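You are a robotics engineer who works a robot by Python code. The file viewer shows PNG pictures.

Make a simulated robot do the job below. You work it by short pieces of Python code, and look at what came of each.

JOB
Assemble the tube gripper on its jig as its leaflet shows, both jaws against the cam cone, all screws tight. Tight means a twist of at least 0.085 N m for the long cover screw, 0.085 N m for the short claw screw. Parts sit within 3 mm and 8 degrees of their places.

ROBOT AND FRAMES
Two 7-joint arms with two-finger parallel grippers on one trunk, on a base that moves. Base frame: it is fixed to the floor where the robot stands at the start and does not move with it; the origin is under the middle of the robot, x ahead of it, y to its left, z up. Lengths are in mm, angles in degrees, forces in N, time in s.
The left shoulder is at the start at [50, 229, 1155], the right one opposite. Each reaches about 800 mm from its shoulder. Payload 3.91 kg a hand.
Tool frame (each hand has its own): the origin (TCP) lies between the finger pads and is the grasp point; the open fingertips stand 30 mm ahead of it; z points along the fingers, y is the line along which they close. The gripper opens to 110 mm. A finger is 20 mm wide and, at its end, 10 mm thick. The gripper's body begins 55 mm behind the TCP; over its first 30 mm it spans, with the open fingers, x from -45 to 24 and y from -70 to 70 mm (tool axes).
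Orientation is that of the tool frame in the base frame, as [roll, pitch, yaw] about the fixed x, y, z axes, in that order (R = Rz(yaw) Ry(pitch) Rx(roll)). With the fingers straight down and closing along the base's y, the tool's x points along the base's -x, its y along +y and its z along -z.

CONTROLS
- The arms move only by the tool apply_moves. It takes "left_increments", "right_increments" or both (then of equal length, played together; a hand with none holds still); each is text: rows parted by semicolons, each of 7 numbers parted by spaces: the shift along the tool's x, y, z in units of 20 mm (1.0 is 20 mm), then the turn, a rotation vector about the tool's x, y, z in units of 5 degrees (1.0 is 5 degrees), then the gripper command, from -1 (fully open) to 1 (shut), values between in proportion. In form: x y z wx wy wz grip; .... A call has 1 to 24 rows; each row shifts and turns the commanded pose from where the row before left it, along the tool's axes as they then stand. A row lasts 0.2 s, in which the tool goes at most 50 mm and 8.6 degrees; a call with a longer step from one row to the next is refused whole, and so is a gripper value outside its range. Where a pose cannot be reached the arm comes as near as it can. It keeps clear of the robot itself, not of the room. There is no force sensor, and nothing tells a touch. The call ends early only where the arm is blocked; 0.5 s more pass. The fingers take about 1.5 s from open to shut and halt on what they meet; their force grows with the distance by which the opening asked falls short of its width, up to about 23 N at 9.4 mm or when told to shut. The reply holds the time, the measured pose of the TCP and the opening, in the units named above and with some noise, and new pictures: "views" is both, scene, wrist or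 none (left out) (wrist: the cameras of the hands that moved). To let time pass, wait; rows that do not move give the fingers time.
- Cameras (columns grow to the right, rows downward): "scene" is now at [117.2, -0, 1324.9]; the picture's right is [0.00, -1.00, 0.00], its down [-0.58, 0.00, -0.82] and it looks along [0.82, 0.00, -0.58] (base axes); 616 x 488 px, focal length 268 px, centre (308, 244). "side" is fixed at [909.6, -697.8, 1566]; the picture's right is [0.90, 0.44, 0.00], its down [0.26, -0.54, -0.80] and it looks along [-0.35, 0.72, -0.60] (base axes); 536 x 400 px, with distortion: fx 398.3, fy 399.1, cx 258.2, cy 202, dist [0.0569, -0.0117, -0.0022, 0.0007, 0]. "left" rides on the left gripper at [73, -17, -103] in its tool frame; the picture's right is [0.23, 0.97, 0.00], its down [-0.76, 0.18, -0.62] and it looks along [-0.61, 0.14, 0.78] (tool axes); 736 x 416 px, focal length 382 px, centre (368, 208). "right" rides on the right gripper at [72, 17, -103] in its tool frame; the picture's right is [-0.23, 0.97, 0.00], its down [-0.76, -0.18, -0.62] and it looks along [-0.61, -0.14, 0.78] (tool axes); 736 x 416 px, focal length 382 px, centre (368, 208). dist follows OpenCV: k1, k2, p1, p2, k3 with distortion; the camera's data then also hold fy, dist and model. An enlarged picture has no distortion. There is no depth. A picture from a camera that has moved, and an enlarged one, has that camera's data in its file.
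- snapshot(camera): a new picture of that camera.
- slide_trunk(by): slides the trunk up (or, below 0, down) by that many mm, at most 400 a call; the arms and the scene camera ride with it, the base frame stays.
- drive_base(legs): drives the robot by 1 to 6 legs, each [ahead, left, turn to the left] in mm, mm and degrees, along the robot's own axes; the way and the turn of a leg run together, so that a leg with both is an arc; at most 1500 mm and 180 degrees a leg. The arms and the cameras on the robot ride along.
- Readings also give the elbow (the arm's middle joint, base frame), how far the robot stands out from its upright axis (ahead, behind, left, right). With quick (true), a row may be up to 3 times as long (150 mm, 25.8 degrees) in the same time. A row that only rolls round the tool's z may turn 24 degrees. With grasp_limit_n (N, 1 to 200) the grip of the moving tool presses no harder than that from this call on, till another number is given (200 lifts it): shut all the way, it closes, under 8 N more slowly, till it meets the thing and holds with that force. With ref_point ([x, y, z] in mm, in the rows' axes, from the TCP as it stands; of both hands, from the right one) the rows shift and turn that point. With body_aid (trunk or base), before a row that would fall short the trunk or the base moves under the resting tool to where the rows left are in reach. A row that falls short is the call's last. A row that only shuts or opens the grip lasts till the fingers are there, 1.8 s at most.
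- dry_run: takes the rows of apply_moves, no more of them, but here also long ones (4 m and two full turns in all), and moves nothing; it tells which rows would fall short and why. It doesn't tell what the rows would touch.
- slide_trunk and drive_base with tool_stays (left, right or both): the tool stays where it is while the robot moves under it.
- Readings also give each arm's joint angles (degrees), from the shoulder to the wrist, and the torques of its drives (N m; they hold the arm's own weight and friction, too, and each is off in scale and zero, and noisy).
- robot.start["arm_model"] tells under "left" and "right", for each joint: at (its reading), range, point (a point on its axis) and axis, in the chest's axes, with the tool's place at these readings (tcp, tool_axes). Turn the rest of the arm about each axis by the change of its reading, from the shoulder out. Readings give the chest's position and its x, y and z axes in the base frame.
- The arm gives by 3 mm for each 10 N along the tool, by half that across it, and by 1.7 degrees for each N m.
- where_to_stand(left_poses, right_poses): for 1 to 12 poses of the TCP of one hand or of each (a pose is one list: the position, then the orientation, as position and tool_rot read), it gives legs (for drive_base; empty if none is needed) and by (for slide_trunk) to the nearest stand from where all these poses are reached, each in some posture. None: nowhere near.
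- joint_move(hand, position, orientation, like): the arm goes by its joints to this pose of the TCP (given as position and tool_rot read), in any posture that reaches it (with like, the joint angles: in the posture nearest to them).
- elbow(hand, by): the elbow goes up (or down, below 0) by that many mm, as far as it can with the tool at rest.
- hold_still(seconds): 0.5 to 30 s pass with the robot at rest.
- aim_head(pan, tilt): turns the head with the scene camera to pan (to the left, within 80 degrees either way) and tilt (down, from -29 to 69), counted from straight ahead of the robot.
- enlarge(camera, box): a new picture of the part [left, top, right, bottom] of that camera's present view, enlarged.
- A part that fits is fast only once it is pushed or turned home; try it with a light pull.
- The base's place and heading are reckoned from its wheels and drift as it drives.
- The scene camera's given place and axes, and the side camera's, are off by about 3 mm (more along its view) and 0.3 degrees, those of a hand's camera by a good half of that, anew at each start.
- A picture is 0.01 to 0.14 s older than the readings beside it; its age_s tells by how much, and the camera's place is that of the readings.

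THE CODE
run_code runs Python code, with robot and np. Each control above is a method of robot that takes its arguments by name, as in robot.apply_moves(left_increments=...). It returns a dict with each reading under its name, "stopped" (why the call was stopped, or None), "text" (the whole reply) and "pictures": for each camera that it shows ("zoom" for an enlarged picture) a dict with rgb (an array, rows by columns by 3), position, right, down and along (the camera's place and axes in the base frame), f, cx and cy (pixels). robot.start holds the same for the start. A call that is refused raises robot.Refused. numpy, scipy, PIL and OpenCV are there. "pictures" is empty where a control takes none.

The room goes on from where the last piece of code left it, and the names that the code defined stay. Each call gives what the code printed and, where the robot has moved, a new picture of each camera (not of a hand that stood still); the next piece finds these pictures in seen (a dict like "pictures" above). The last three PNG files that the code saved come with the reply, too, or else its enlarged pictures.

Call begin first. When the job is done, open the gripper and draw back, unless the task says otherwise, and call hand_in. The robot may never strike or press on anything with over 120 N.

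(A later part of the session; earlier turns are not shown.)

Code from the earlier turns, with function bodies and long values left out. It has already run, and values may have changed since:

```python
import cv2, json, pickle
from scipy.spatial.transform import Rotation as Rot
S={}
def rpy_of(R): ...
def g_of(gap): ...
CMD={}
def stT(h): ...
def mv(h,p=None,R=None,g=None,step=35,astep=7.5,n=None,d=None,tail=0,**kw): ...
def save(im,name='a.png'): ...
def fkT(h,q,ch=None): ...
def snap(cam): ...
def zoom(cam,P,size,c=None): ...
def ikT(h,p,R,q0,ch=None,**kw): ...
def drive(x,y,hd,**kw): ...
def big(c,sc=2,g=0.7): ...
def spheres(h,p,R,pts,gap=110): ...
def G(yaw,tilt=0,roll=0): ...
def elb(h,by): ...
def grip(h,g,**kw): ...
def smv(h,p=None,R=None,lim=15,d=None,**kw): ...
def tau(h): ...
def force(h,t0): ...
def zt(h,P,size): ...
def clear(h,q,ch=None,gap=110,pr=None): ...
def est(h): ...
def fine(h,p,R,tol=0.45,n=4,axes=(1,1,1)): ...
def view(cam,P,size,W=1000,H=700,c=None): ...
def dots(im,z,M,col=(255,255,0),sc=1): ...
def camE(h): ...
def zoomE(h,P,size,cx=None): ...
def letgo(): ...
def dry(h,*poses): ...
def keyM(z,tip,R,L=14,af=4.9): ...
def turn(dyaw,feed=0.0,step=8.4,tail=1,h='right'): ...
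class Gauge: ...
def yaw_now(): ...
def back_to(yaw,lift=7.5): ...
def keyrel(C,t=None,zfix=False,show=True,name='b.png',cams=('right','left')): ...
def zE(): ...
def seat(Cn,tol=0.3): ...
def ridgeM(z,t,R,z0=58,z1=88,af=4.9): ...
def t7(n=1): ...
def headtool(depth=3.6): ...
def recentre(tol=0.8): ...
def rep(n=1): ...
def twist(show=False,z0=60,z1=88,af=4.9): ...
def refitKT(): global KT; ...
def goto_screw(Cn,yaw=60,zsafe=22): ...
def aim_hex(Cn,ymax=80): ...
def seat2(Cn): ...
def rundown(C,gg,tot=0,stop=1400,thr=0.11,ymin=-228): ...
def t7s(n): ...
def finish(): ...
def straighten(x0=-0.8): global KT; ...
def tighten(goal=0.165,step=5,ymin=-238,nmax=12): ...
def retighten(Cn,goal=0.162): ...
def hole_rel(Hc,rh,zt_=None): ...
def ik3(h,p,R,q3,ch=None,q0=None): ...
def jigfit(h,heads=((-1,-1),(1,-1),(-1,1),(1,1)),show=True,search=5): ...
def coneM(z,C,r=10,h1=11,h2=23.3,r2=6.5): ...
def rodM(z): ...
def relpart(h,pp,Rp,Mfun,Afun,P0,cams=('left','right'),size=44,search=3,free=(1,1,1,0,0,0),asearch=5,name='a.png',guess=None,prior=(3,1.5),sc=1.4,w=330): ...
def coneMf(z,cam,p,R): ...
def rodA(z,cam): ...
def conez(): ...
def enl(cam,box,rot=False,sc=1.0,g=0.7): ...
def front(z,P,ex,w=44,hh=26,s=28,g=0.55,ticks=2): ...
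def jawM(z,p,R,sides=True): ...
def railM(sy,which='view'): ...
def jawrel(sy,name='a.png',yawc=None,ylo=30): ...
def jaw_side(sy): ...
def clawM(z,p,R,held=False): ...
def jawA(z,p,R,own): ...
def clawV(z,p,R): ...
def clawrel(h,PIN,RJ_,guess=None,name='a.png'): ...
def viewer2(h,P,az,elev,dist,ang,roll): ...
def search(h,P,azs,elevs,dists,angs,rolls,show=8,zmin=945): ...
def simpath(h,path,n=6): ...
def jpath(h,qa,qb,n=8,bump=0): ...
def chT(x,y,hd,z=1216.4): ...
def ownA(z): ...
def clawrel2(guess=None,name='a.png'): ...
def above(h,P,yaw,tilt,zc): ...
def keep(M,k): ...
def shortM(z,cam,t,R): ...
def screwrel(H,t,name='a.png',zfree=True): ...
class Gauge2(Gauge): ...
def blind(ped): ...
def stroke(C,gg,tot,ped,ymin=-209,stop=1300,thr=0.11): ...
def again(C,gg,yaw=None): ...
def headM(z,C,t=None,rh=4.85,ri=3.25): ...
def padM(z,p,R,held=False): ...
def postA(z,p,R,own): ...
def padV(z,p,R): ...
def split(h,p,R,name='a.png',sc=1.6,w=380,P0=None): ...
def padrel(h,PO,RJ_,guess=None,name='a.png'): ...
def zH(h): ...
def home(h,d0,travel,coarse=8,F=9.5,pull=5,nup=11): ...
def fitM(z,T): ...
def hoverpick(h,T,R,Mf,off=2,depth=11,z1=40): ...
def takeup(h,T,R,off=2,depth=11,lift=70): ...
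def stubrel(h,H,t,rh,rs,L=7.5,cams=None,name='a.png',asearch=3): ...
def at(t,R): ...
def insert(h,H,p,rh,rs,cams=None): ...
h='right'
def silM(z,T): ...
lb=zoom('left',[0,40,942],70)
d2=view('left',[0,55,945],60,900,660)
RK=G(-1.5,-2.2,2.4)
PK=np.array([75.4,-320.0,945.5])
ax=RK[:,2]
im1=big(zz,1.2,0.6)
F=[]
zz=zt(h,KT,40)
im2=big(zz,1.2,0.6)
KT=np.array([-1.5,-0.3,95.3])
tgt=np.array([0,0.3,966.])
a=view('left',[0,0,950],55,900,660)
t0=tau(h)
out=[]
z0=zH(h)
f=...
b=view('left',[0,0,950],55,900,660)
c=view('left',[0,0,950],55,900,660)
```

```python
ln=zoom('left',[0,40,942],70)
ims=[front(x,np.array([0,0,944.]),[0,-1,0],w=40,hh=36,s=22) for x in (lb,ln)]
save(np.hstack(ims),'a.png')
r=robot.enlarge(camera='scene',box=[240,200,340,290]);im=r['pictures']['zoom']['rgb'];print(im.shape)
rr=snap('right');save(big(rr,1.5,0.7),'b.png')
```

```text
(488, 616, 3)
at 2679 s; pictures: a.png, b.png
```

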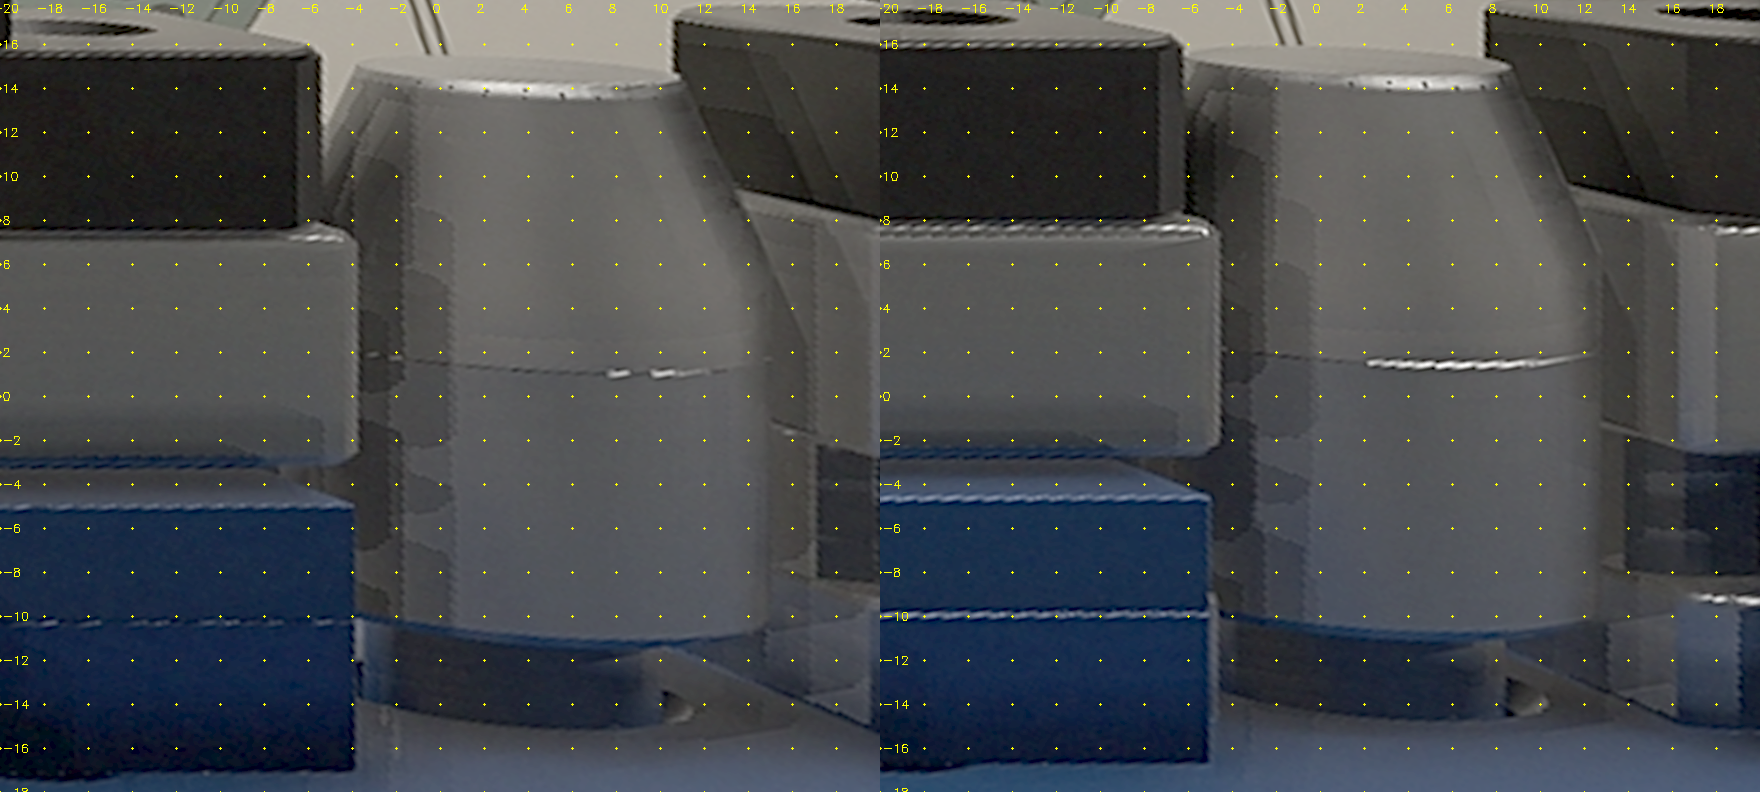

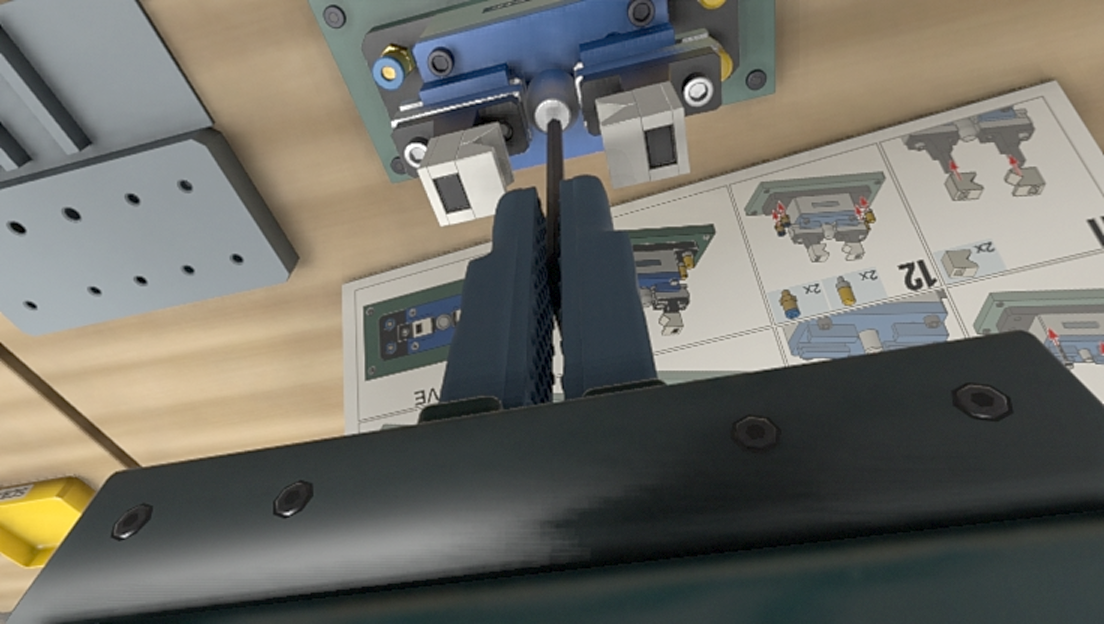

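```python
def shiftof(ref,im,box,m=45):
    l,t,r_,b_=box;g0=cv2.cvtColor(ref,cv2.COLOR_RGB2GRAY).astype(np.float32);g1=cv2.cvtColor(im,cv2.COLOR_RGB2GRAY).astype(np.float32)
    res=cv2.matchTemplate(g1[t-m:b_+m,l-m:r_+m],g0[t:b_,l:r_],cv2.TM_CCOEFF_NORMED);j,i=np.unravel_index(res.argmax(),res.shape);return i-m,j-m,res.max()
refJ=big(d2,1,0.55)
def jawL():
    global lastJ
    lastJ=big(view('left',[0,55,945],60,900,660),1,0.55);a=shiftof(refJ,lastJ,(425,425,500,520));b=shiftof(refJ,lastJ,(590,370,820,550));return (a[0]-b[0])/11.,round(a[2],2),round(b[2],2)
print(jawL())
smv(h,[2,2,1120],G(0),step=20);smv(h,[2,74,1120],G(0));smv(h,[2,74,1060],G(0),step=15);fine(h,np.array([0,68,944])-G(0)@KT,G(0),tol=0.7,n=3)
print(jawL());save(lastJ)
z=view('scene',[170,110,1000],130,900,660);save(big(z,1,0.7),'b.png')
```

```text
(0.0, 0.97, 0.95)
right p [  -0.55   -1.76 1117.8 ] err [-2.55 -3.76 -2.2 ] rerr [ 0.   -0.3   0.05] gap 4.7 j [ 98  20 -83 103 -80  98 -70] elb [  84. -286. 1264.] t 2680.3 
right p [  -0.07   72.31 1116.1 ] err [-2.07 -1.69 -3.9 ] rerr [-0.2  -0.1   0.05] gap 4.7 j [ 99   6 -84  86 -82  97 -74] elb [  62. -218. 1266.] t 2681.4 
right p [  -0.92   70.61 1057.  ] err [-2.92 -3.39 -3.  ] rerr [-0.2   0.   -0.05] gap 4.7 j [ 93   7 -89  88 -87  92 -73] elb [  65. -221. 1240.] t 2682.6 
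fine right err [-0.2  -0.53  0.22] [-0.27 -0.07 -0.44]
(0.0, 0.95, 0.95)
at 2685 s; pictures: scene, right, side, a.png, b.png
```

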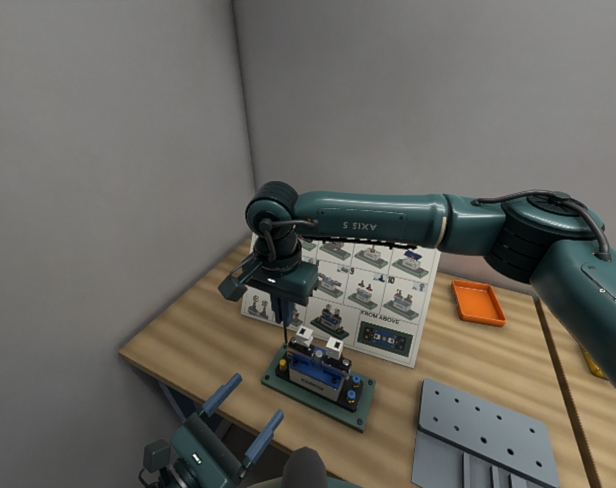

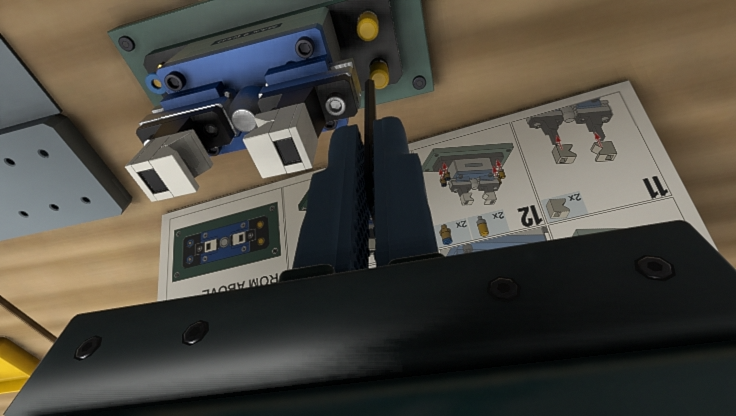

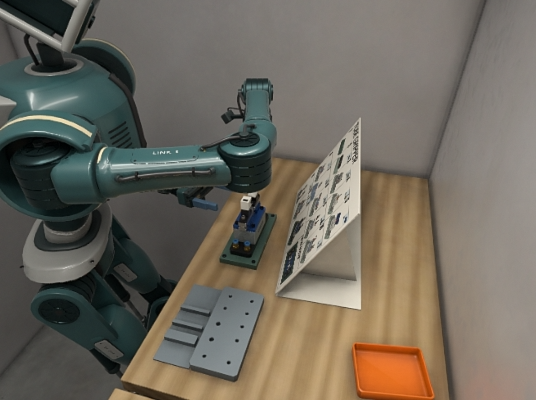

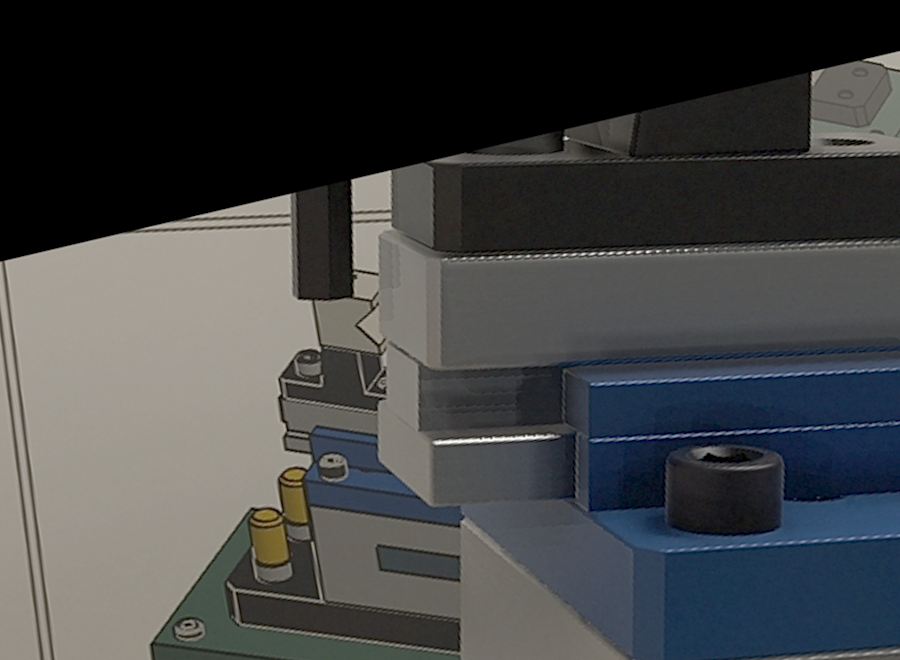

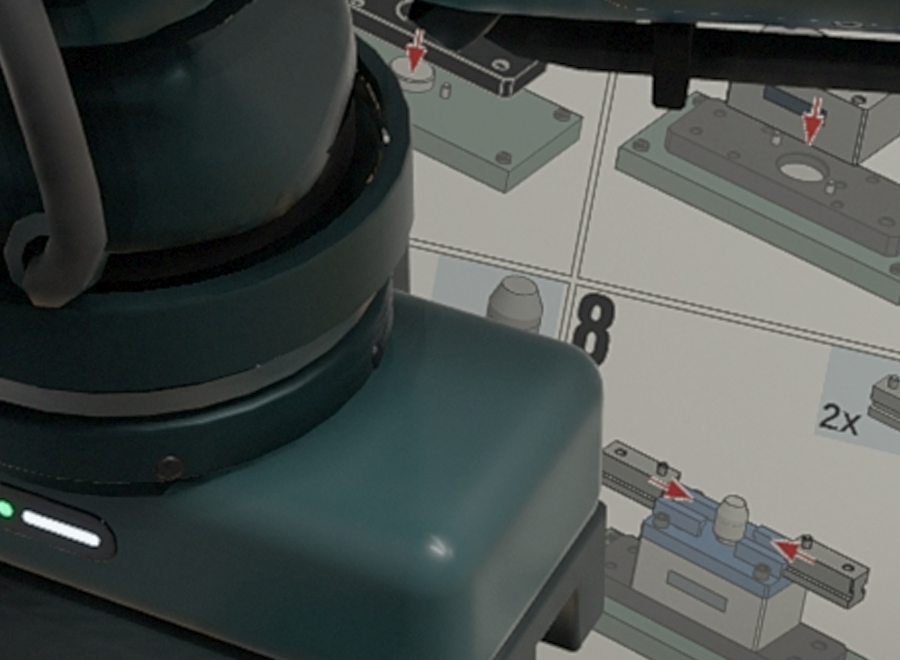

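```python
mv(h,d=[0,-3,-2],step=2,tail=1);t0=tau(h);out=[]
for i in range(22):
    mv(h,d=[0,-0.35,0]);j=jawL();f=force(h,t0);out.append((round(j[0],2),j[1],round(f[1],1)))
    if j[0]>=0.85 or f[1]>5.5: break
print(out);i1=lastJ
mv(h,d=[0,3,0],step=1);mv(h,d=[0,8,0],step=4,tail=1);print(jawL());save(np.vstack([i1[150:560],lastJ[150:560]]))
```

```text
[(-0.18, 0.95, -0.4), (-0.09, 0.94, 0.3), (-0.09, 0.94, 0.2), (-0.09, 0.94, -0.4), (-0.18, 0.95, -0.8), (0.18, 0.95, 0.8), (0.27, 0.97, 1.9), (0.18, 0.96, 2.0), (0.18, 0.97, 2.8), (1.36, 0.95, 3.1)]
(1.3636363636363635, 0.97, 0.94)
at 2691 s; pictures: scene, side, a.png
```

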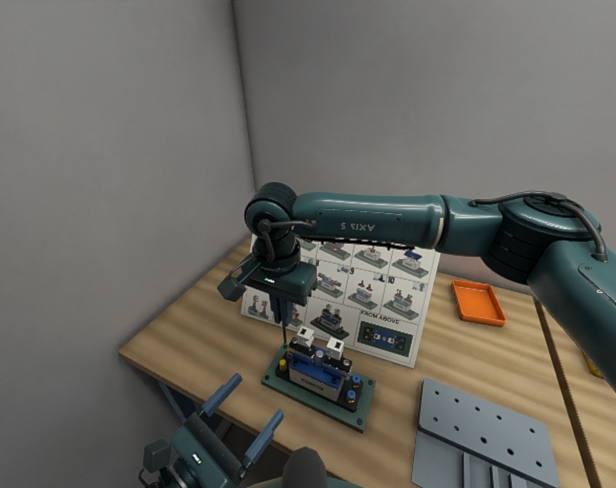

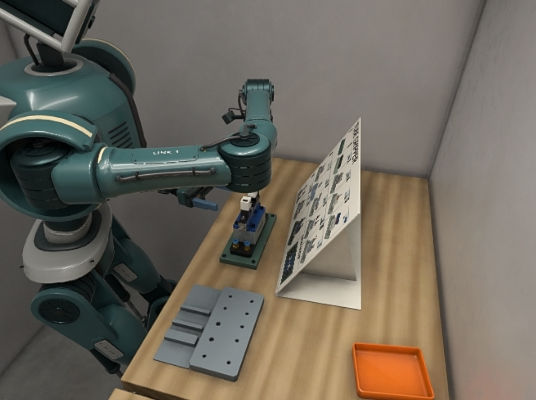

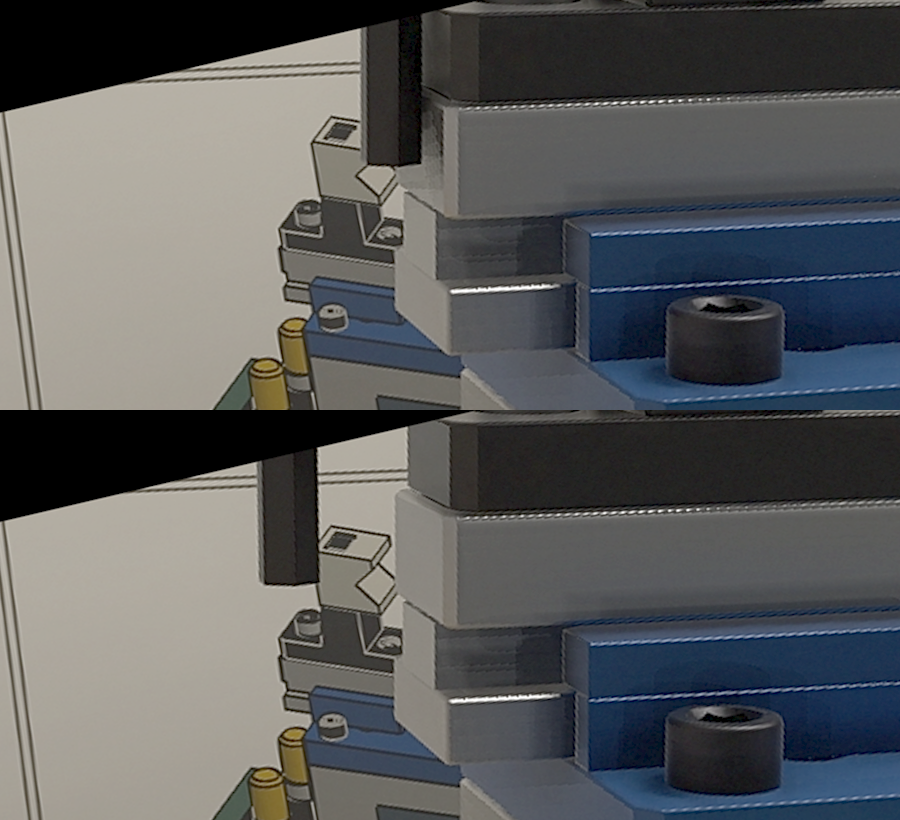

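```python
smv(h,d=[0,4,85],step=20);smv(h,[-60,-17,1120],G(0));smv(h,[-70,-17,1075],G(0),tail=2)
z5=zoomE(h,[0,0,948],40)
save(big(z5,2,0.55),'a.png')
z=view('scene',[170,130,990],150,900,660);save(big(z,1,0.7),'b.png')
```

```text
right p [  -1.18   75.19 1123.  ] err [-2.67 -3.15 -2.07] rerr [-0.15 -0.05 -0.06] gap 4.7 j [ 99   6 -84  85 -82  98 -74] elb [  58. -217. 1273.] t 2692.3 
right p [ -61.49  -21.31 1117.9 ] err [-1.49 -4.31 -2.1 ] rerr [-0.1   0.1   0.15] gap 4.7 j [100  19 -82 114 -77  96 -58] elb [  78. -283. 1271.] t 2693.6 
right p [ -71.22  -21.55 1071.4 ] err [-1.22 -4.55 -3.6 ] rerr [-0.2   0.1   0.15] gap 4.7 j [ 95  18 -86 117 -83  92 -56] elb [  83. -277. 1248.] t 2694.6
at 2695 s; pictures: scene, right, side, a.png, b.png
```

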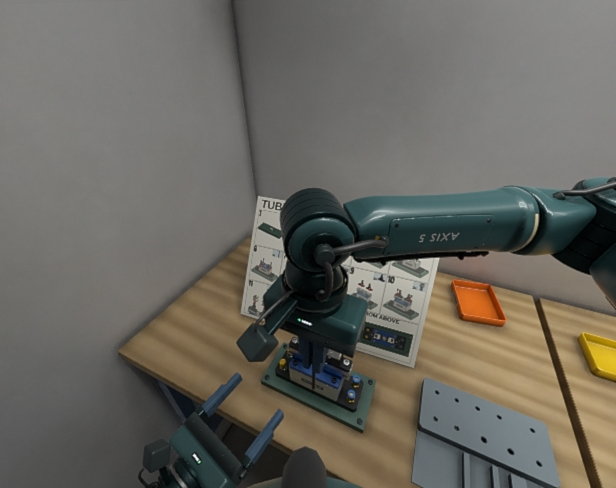

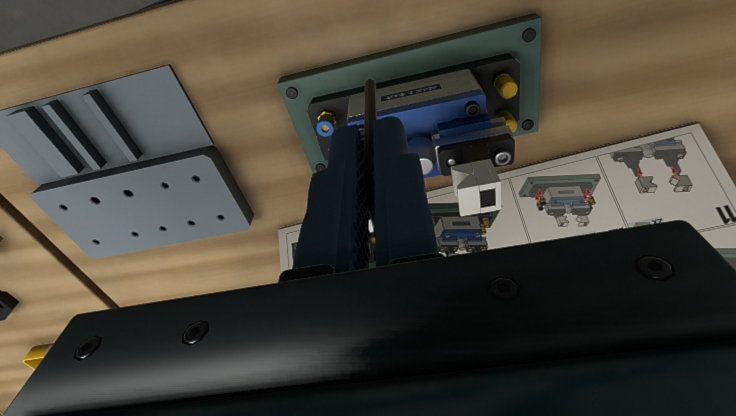

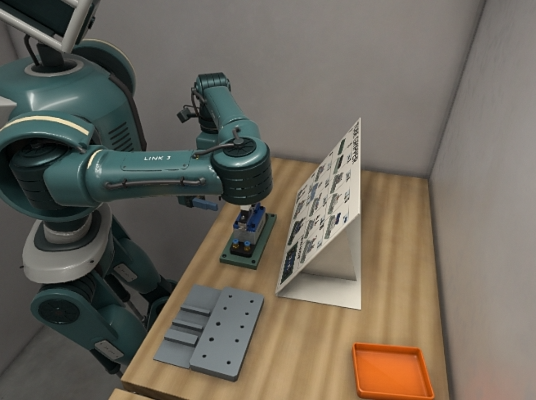

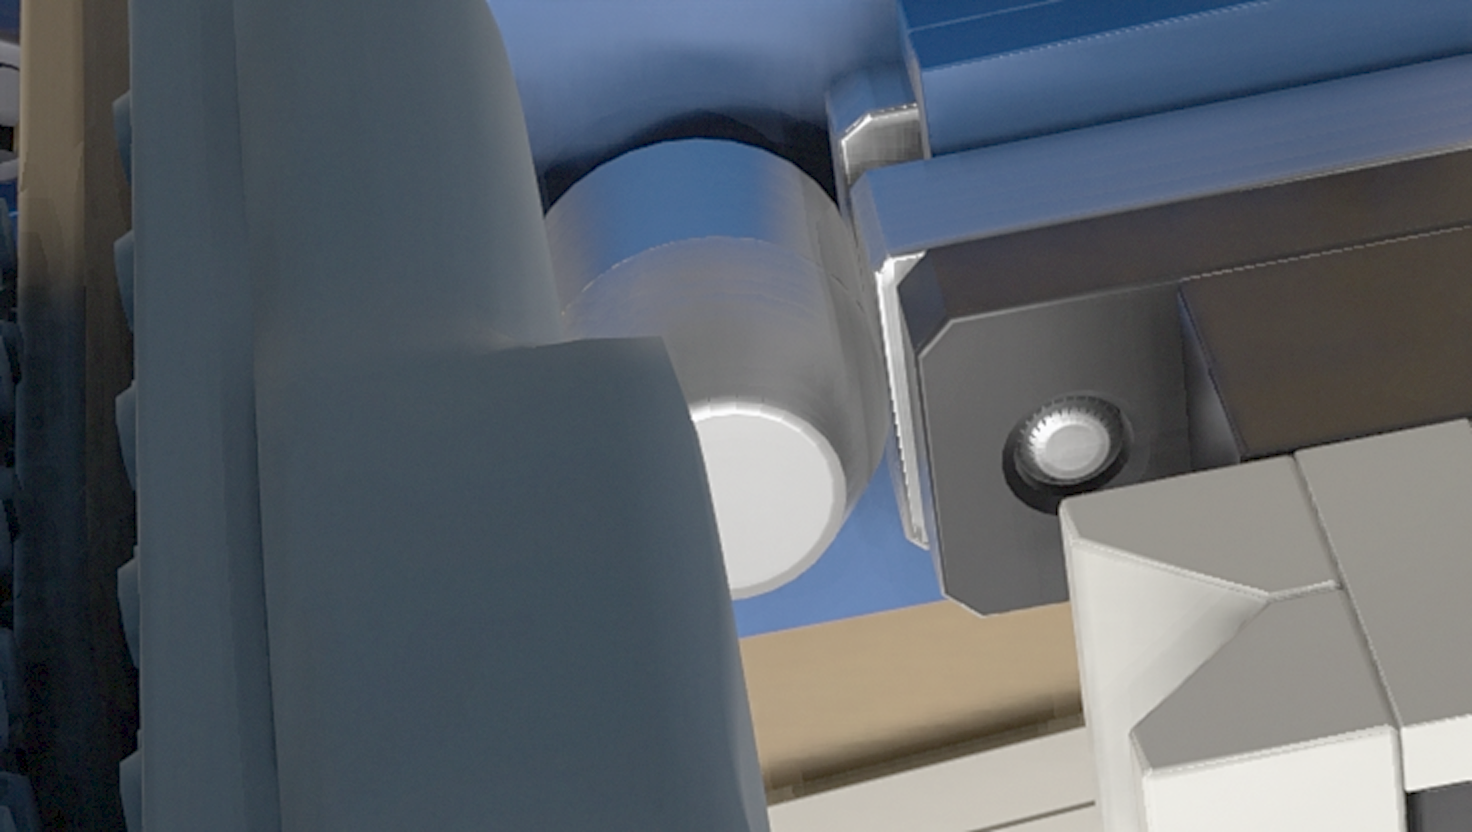

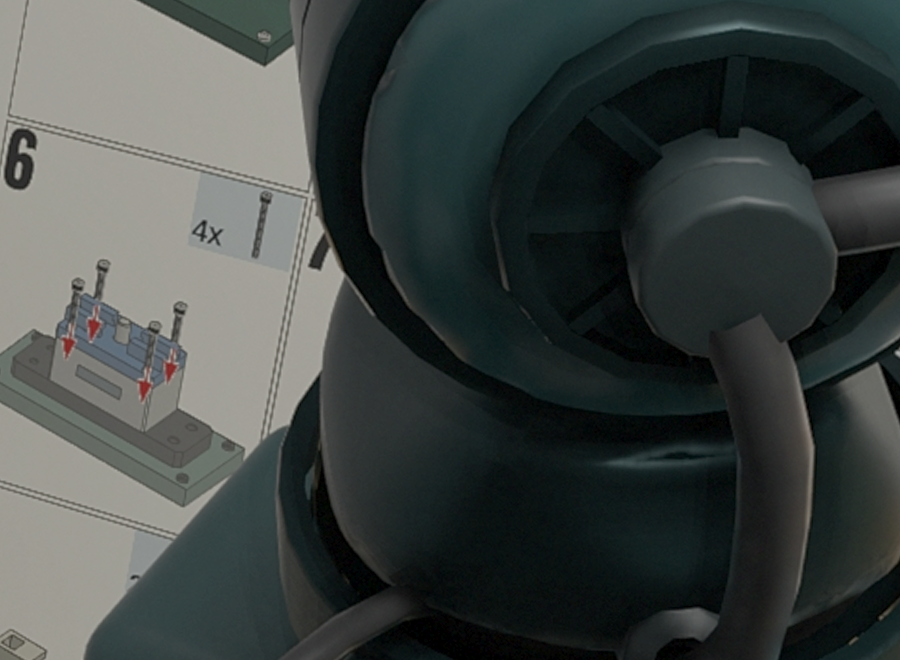

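```python
smv(h,[-65,-15,1125],G(0));smv(h,[0,-13,1122],G(0),tail=2)
z5=zoomE(h,[0,0,948],45)
save(big(z5,2,0.55),'a.png')
smv(h,[-20,-160,1125],G(0),tail=1)
z=view('scene',[170,130,975],110,900,660);z2=view('scene',[0,0,945],70,900,660);save(np.hstack([big(z,1,0.7),big(z2,1,0.6)]),'b.png')
```

```text
right p [ -68.07  -18.57 1123.8 ] err [-3.07 -3.57 -1.2 ] rerr [-0.2   0.2   0.15] gap 4.7 j [100  18 -81 114 -76  97 -57] elb [  80. -275. 1272.] t 2695.5 
right p [  -2.47  -17.44 1120.3 ] err [-2.47 -4.44 -1.7 ] rerr [-0.2   0.1   0.15] gap 4.7 j [ 99  22 -83 106 -79  98 -70] elb [  84. -305. 1266.] t 2696.7 
right p [ -23.97 -164.48 1125.1 ] err [-3.97 -4.48  0.1 ] rerr [-0.2   0.1   0.15] gap 4.7 j [ 98  49 -77 133 -72 100 -68] elb [  68. -446. 1256.] t 2698.3
at 2698 s; pictures: scene, right, side, a.png, b.png
```

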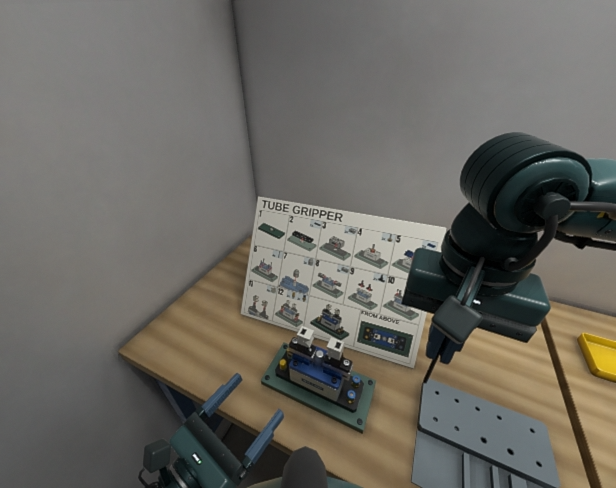

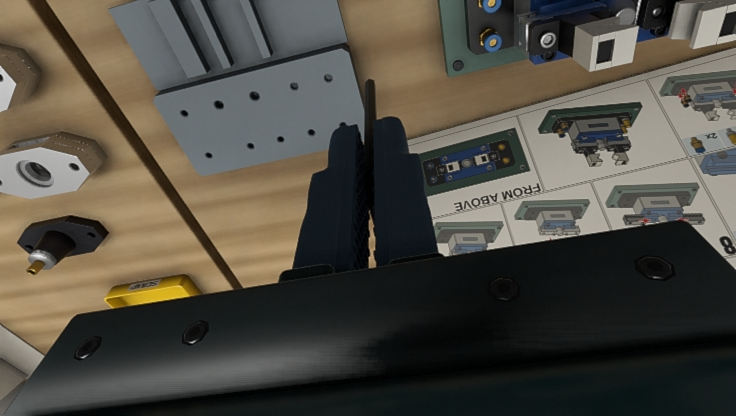

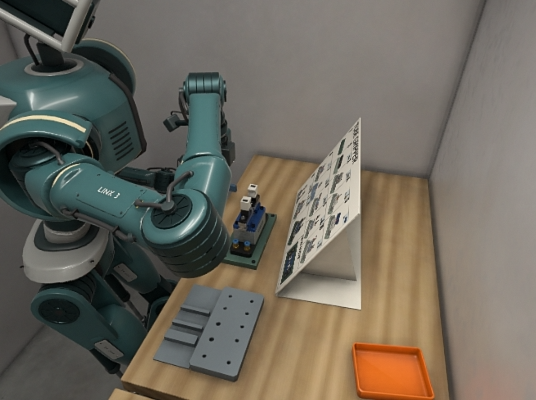

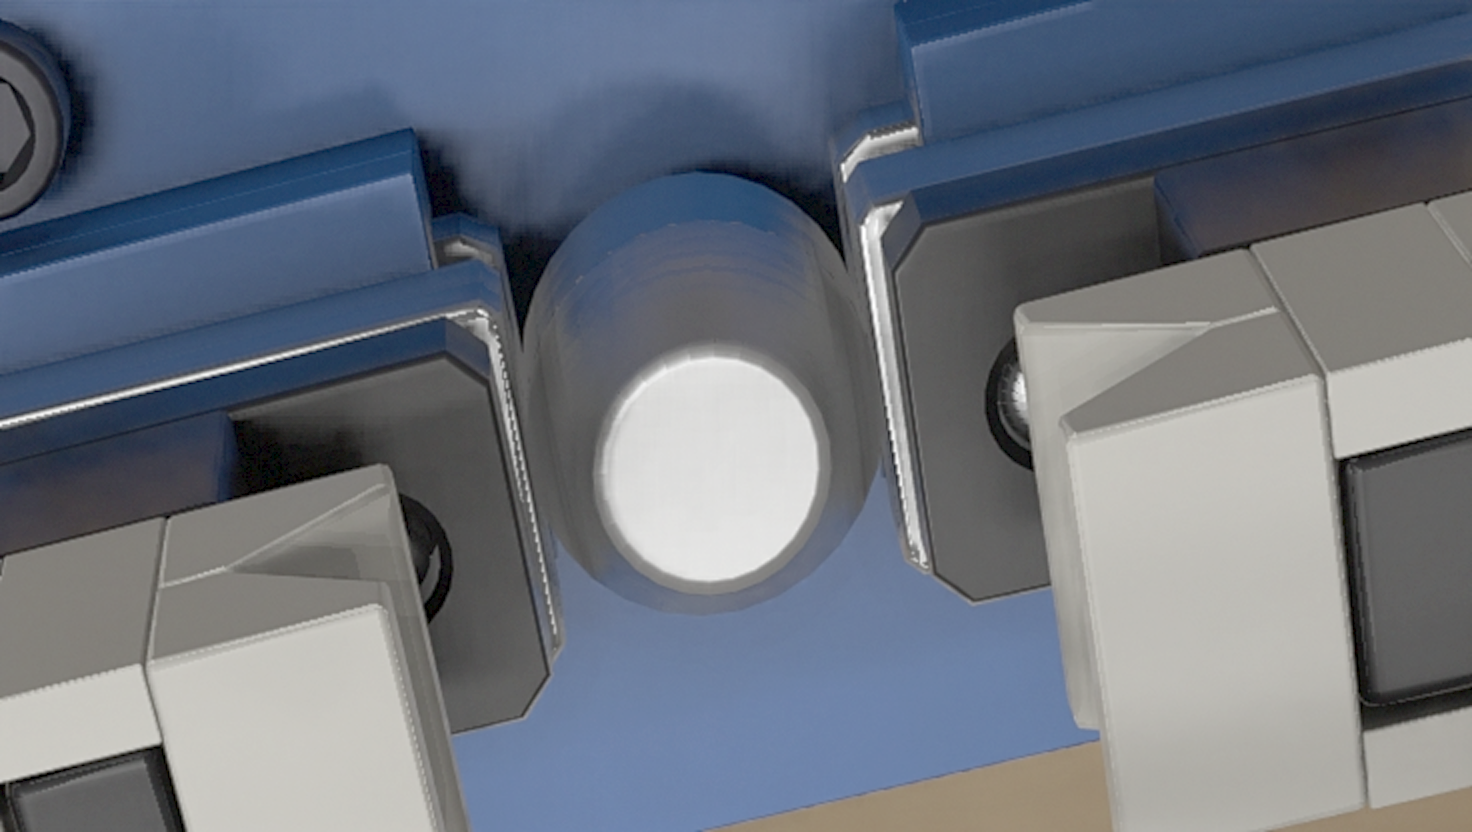

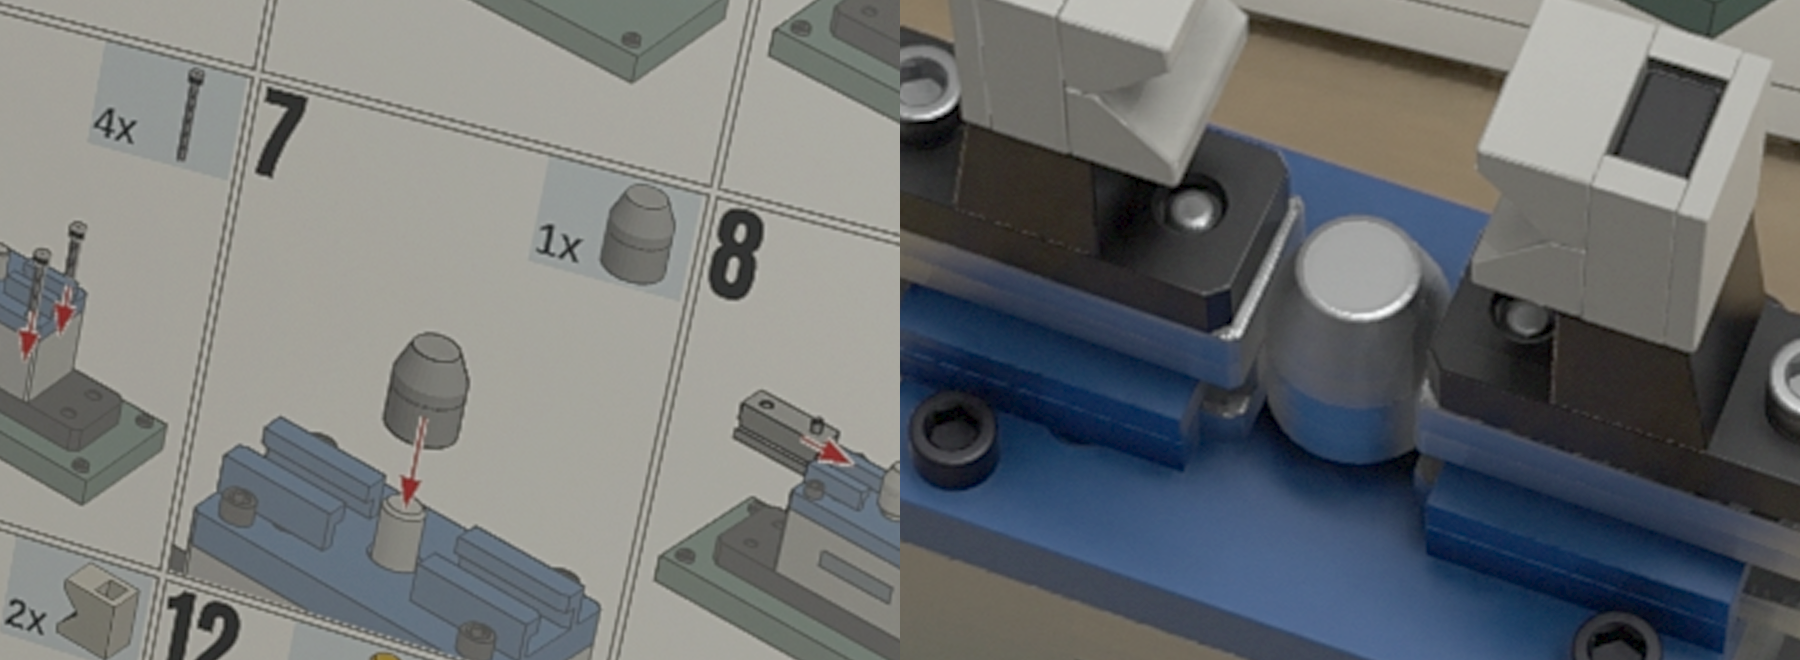

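```python
pl,Rl=CMD['left'];print(pl,rpy_of(Rl),Rl[:,0],Rl[:,2])
path=[(pl+[0,20,60],Rl),(pl+[0,30,130],Rl)]
simpath('left',path);r=dry('left',*path)
```

```text
[-119.81   76.35  918.39] [  0.  -86.  168.6] [-0.07  0.01  1.  ] [ 0.98 -0.2   0.07]
[-120.   96.  978.] [ -35.   28.  -14.  132.  -56.   10. -110.] 0.0 {'leaf': (185, 'fing'), 'wallL': (241, 'upper'), 'wallB': (544, 'fing'), 'other': (226, 'fing/fing')} 869 elb [-606.  141.  981.]
[-120.  106. 1048.] [ -28.   46.  -18.  143.  -48.   -8. -105.] 1.7 {'leaf': (213, 'fing'), 'wallL': (146, 'upper'), 'wallB': (544, 'fing'), 'other': (209, 'fing/fing')} 931 elb [-591.  236. 1017.]
every row is in reach
at 2698 s; pictures: scene, side
```

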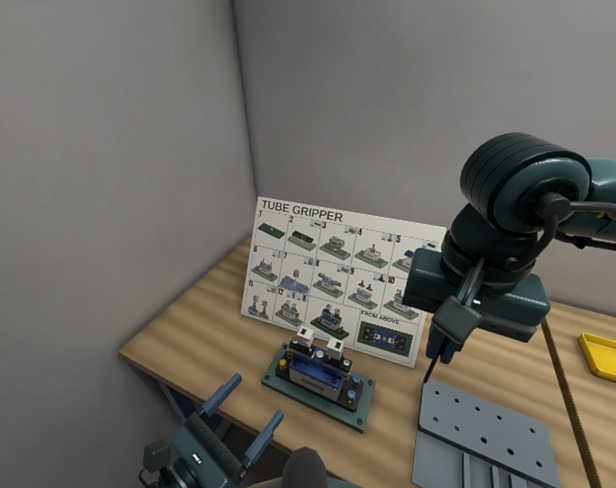

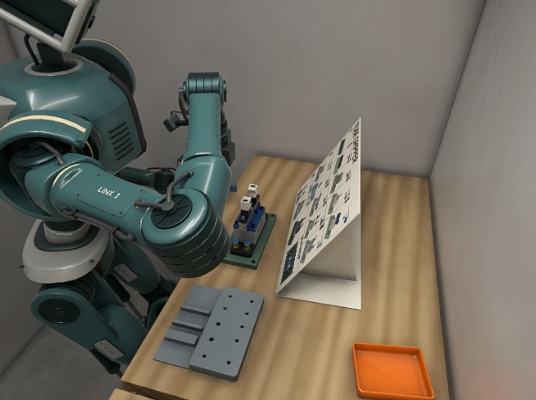

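```python
smv('left',*path[0],g=g_of(30),step=20,tail=3)
drive(-425,-250,-10)
stT('left');stT('right')
ch=chT(-352,-250,-10,S['chest position'][2])
```

```text
left p [-120.02   96.14  977.3 ] err [-0.21 -0.21 -1.09] rerr [ 0.11 -0.12 -0.15] gap 29.8 j [ -35   27  -13  132  -57   11 -109] elb [-607.  137.  980.] t 2699.7 
base [-427.9 -250.4   -9.3] took 3.0  
left p [ -86.1  -185.99  976.9 ] err [0. 0. 0.] rerr [0. 0. 0.] gap 29.8 j [ -35   27  -13  132  -57   11 -109] elb [-461.  123.  981.] t 2702.7 
right p [-152.62 -454.92 1124.6 ] err [0. 0. 0.] rerr [0. 0. 0.] gap 4.7 j [ 98  49 -77 133 -72 100 -68] elb [-238. -735. 1255.] t 2702.7
at 2703 s; pictures: scene, right, left, side
```

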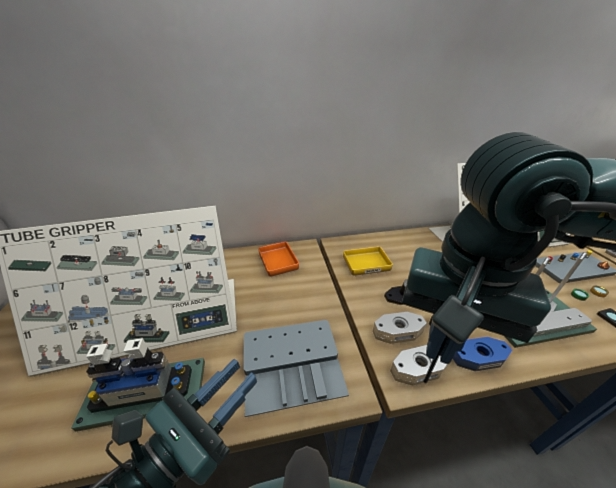

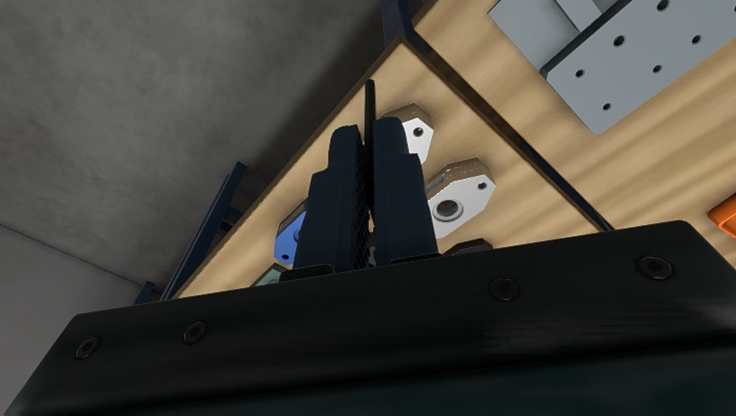

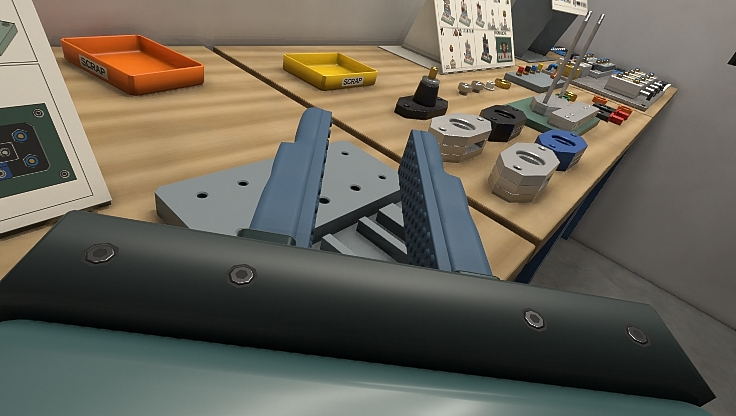

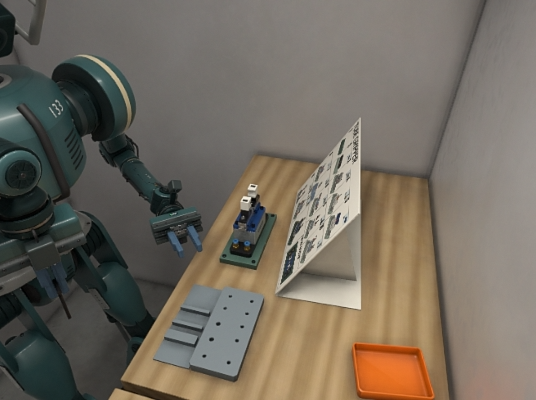

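```python
def asm(h,q,gap=30):
    best=(999,'')
    for n,c,r in spheres(h,*fkT(h,q),gap):
        for lo,hi in (((-30,-85,850),(30,85,965)),((-14,-44,850),(14,44,1003))):
            d=np.linalg.norm(np.maximum(0,np.maximum(np.array(lo)-c,c-np.array(hi))))-r
            if d<best[0]: best=(round(d),n)
    return best
def simp2(h,path,q=None,n=8):
    p0,R0=CMD[h];q=np.array(S[h+'_joint angles'],float) if q is None else np.array(q,float)
    if True: p0,R0,_=fkT(h,q)
    for p,R in path:
        rv=Rot.from_matrix(R0.T@R).as_rotvec();m=(999,'');em=0;oth=999
        for s in np.linspace(0,1,n+1)[1:]:
            q,e,pts=ikT(h,p0+(np.array(p)-p0)*s,R0@Rot.from_rotvec(rv*s).as_matrix(),q,w=0.02,margin=0.5);m=min(m,asm(h,q));em=max(em,e);c=clear(h,q,gap=30);oth=min(oth,min(v[0] for v in c.values()))
        print(np.round(p),np.round(q),round(em,1),'asm',m,'other',oth,'elb',np.round(pts[3]),'wr',np.round(pts[5]));p0,R0=np.array(p,float),R
    return q
Rh=G(90,-90);pl,Rl=CMD['left']
PH=np.array([-110,-150,1040.])
q=simp2('left',[([-110,-170,1030],Rl),(PH,Rh)])
print('elbow-up family')
q,e,pts=ikT('left',PH,Rh,np.array([59,88,-99,124,9,48,-136.]),w=0.02,margin=3);print(np.round(q),e,np.round(pts[3]))
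simp2('left',[([-110,-200,1060],G(90,-60)),([-90,-250,1050],G(90,-30)),([-64,-285,1000],G(90)),([-64,-285,889],G(90))],q)
simp2('left',[([-110,-200,1060],G(70,-60)),([-90,-250,1050],G(70,-30)),([-64,-285,1000],G(90)),([-64,-285,889],G(90))],q)
```

```text
[-110 -170 1030] [ -41.   35.  -10.  143.  -55.    4. -107.] 2.8 asm (62, 'body') other 203 elb [-466.  165. 1013.] wr [-240.  -33. 1013.]
[-110. -150. 1040.] [-21.  59.  -4. 129. -38.  46. -93.] 0.0 asm (47, 'body') other 146 elb [-337.  236. 1062.] wr [-110.   40. 1040.]
elbow-up family
[  59.   84.  -99.  129.   11.   39. -138.] 0.0023772516220599608 [-249.  262. 1188.]
[-110 -200 1060] [  98.   75. -115.  141.  -69.   22.  -39.] 0.0 asm (52, 'body') other 119 elb [-199.  244. 1223.] wr [-110.  -35. 1155.]
[ -90 -250 1050] [ 112.   44. -115.  133.  -86.   43.    5.] 0.0 asm (110, 'back') other 127 elb [ -92.  133. 1300.] wr [ -90. -155. 1215.]
[ -64 -285 1000] [ 111.   15. -117.  112.  -77.   63.    7.] 0.0 asm (155, 'back') other 84 elb [ -49.  -14. 1320.] wr [ -64. -285. 1190.]
[ -64 -285  889] [  99.   10. -127.  106.  -90.   54.   12.] 0.0 asm (154, 'back') other 88 elb [ -33.  -43. 1255.] wr [ -64. -285. 1079.]
[-110 -200 1060] [  91.   69. -105.  130.  -42.   41.  -71.] 0.0 asm (51, 'body') other 121 elb [-169.  226. 1216.] wr [ -54.  -45. 1155.]
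[ -90 -250 1050] [ 112.   43. -115.  126.  -68.   46.  -30.] 0.0 asm (108, 'back') other 120 elb [ -87.  126. 1299.] wr [ -58. -161. 1215.]
[ -64 -285 1000] [ 117.   12. -123.  112.  -72.   58.    5.] 0.0 asm (159, 'back') other 82 elb [ -58.  -28. 1345.] wr [ -64. -285. 1190.]
[ -64 -285  889] [ 104.    6. -132.  106.  -85.   48.   12.] 0.0 asm (154, 'back') other 88 elb [ -39.  -63. 1280.] wr [ -64. -285. 1079.]
at 2703 s; pictures: none, as the robot has not moved
```

```python
PH=np.array([-110,-170,1045.])
path=[([-100,-175,1015],G(70,-88)),(PH,Rh)]
simp2('left',path);dry('left',*path)
for p_,R_ in path: smv('left',p_,R_,step=20,astep=6,g=g_of(26))
elb('left',130);print(asm('left',S['left_joint angles']))
```

```text
[-100 -175 1015] [  6.  51. -24. 114. -45.  68. -86.] 0.0 asm (-18, 'wrist') other 155 elb [-266.  195. 1021.] wr [ -35.    3. 1022.]
[-110. -170. 1045.] [-16.  57.  -9. 130. -43.  44. -87.] 0.0 asm (-9, 'wrist') other 155 elb [-328.  227. 1047.] wr [-110.   20. 1045.]
every row is in reach
left p [-100.65 -173.93 1017.4 ] err [-0.65  1.07  2.4 ] rerr [ 0.01 -0.24 -0.36] gap 25.4 j [  6  51 -24 114 -44  68 -86] elb [-266.  195. 1024.] t 2705.4 
left p [-108.65 -169.06 1047.2 ] err [1.35 0.94 2.2 ] rerr [0.29 0.07 0.05] gap 25.4 j [-15  59 -10 130 -41  43 -88] elb [-323.  232. 1056.] t 2706.7 
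elbow {} None
left p [-108.33 -168.91 1047.4 ] err [1.67 1.09 2.4 ] rerr [ 0.2  -0.03 -0.15] gap 25.4 j [  56   81  -94  130   11   34 -137] elb [-236.  258. 1178.] t 2709.0 
{'leaf': (224, 'body'), 'wallL': (124, 'upper'), 'wallB': (519, 'body'), 'other': (239, 'fing/body')}
(57, 'back')
at 2709 s; pictures: scene, left, side
```

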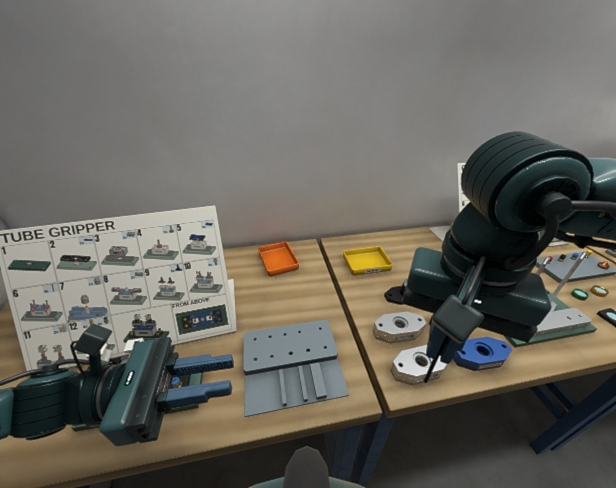

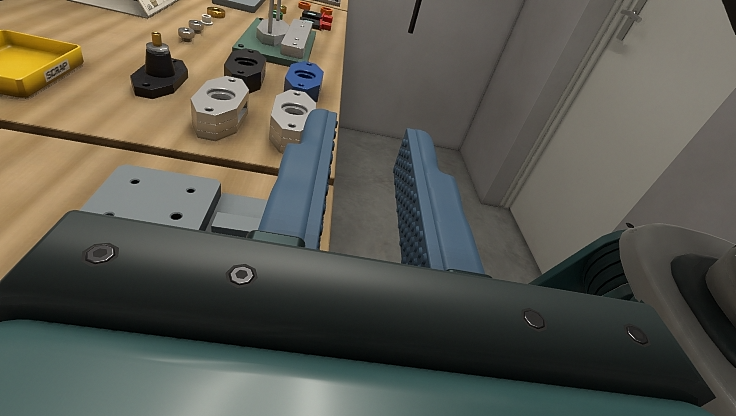

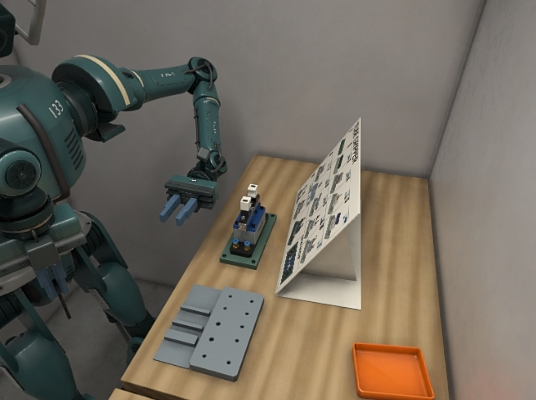

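```python
z=zoom('side',[8,0,950],130);z2=zoom('scene',[0,0,950],150)
save(np.hstack([big(z,2,0.6),cv2.resize(big(z2,1,0.6),None,fx=800/488,fy=800/488)]),'a.png')
path=[([-110,-200,1070],Rh)]
simp2('left',path)
```

```text
Traceback (most recent call last):
  File "code356", line 2, in <module>
    save(np.hstack([big(z,2,0.6),cv2.resize(big(z2,1,0.6),None,fx=800/488,fy=800/488)]),'a.png')
         ~~~~~~~~~^^^^^^^^^^^^^^^^^^^^^^^^^^^^^^^^^^^^^^^^^^^^^^^^^^^^^^^^^^^^^^^^^^^^^
ValueError: all the input array dimensions except for the concatenation axis must match exactly, but along dimension 0, the array at index 0 has size 792 and the array at index 1 has size 800
at 2709 s; pictures: 8418_zoom.png, 8420_zoom.png
```

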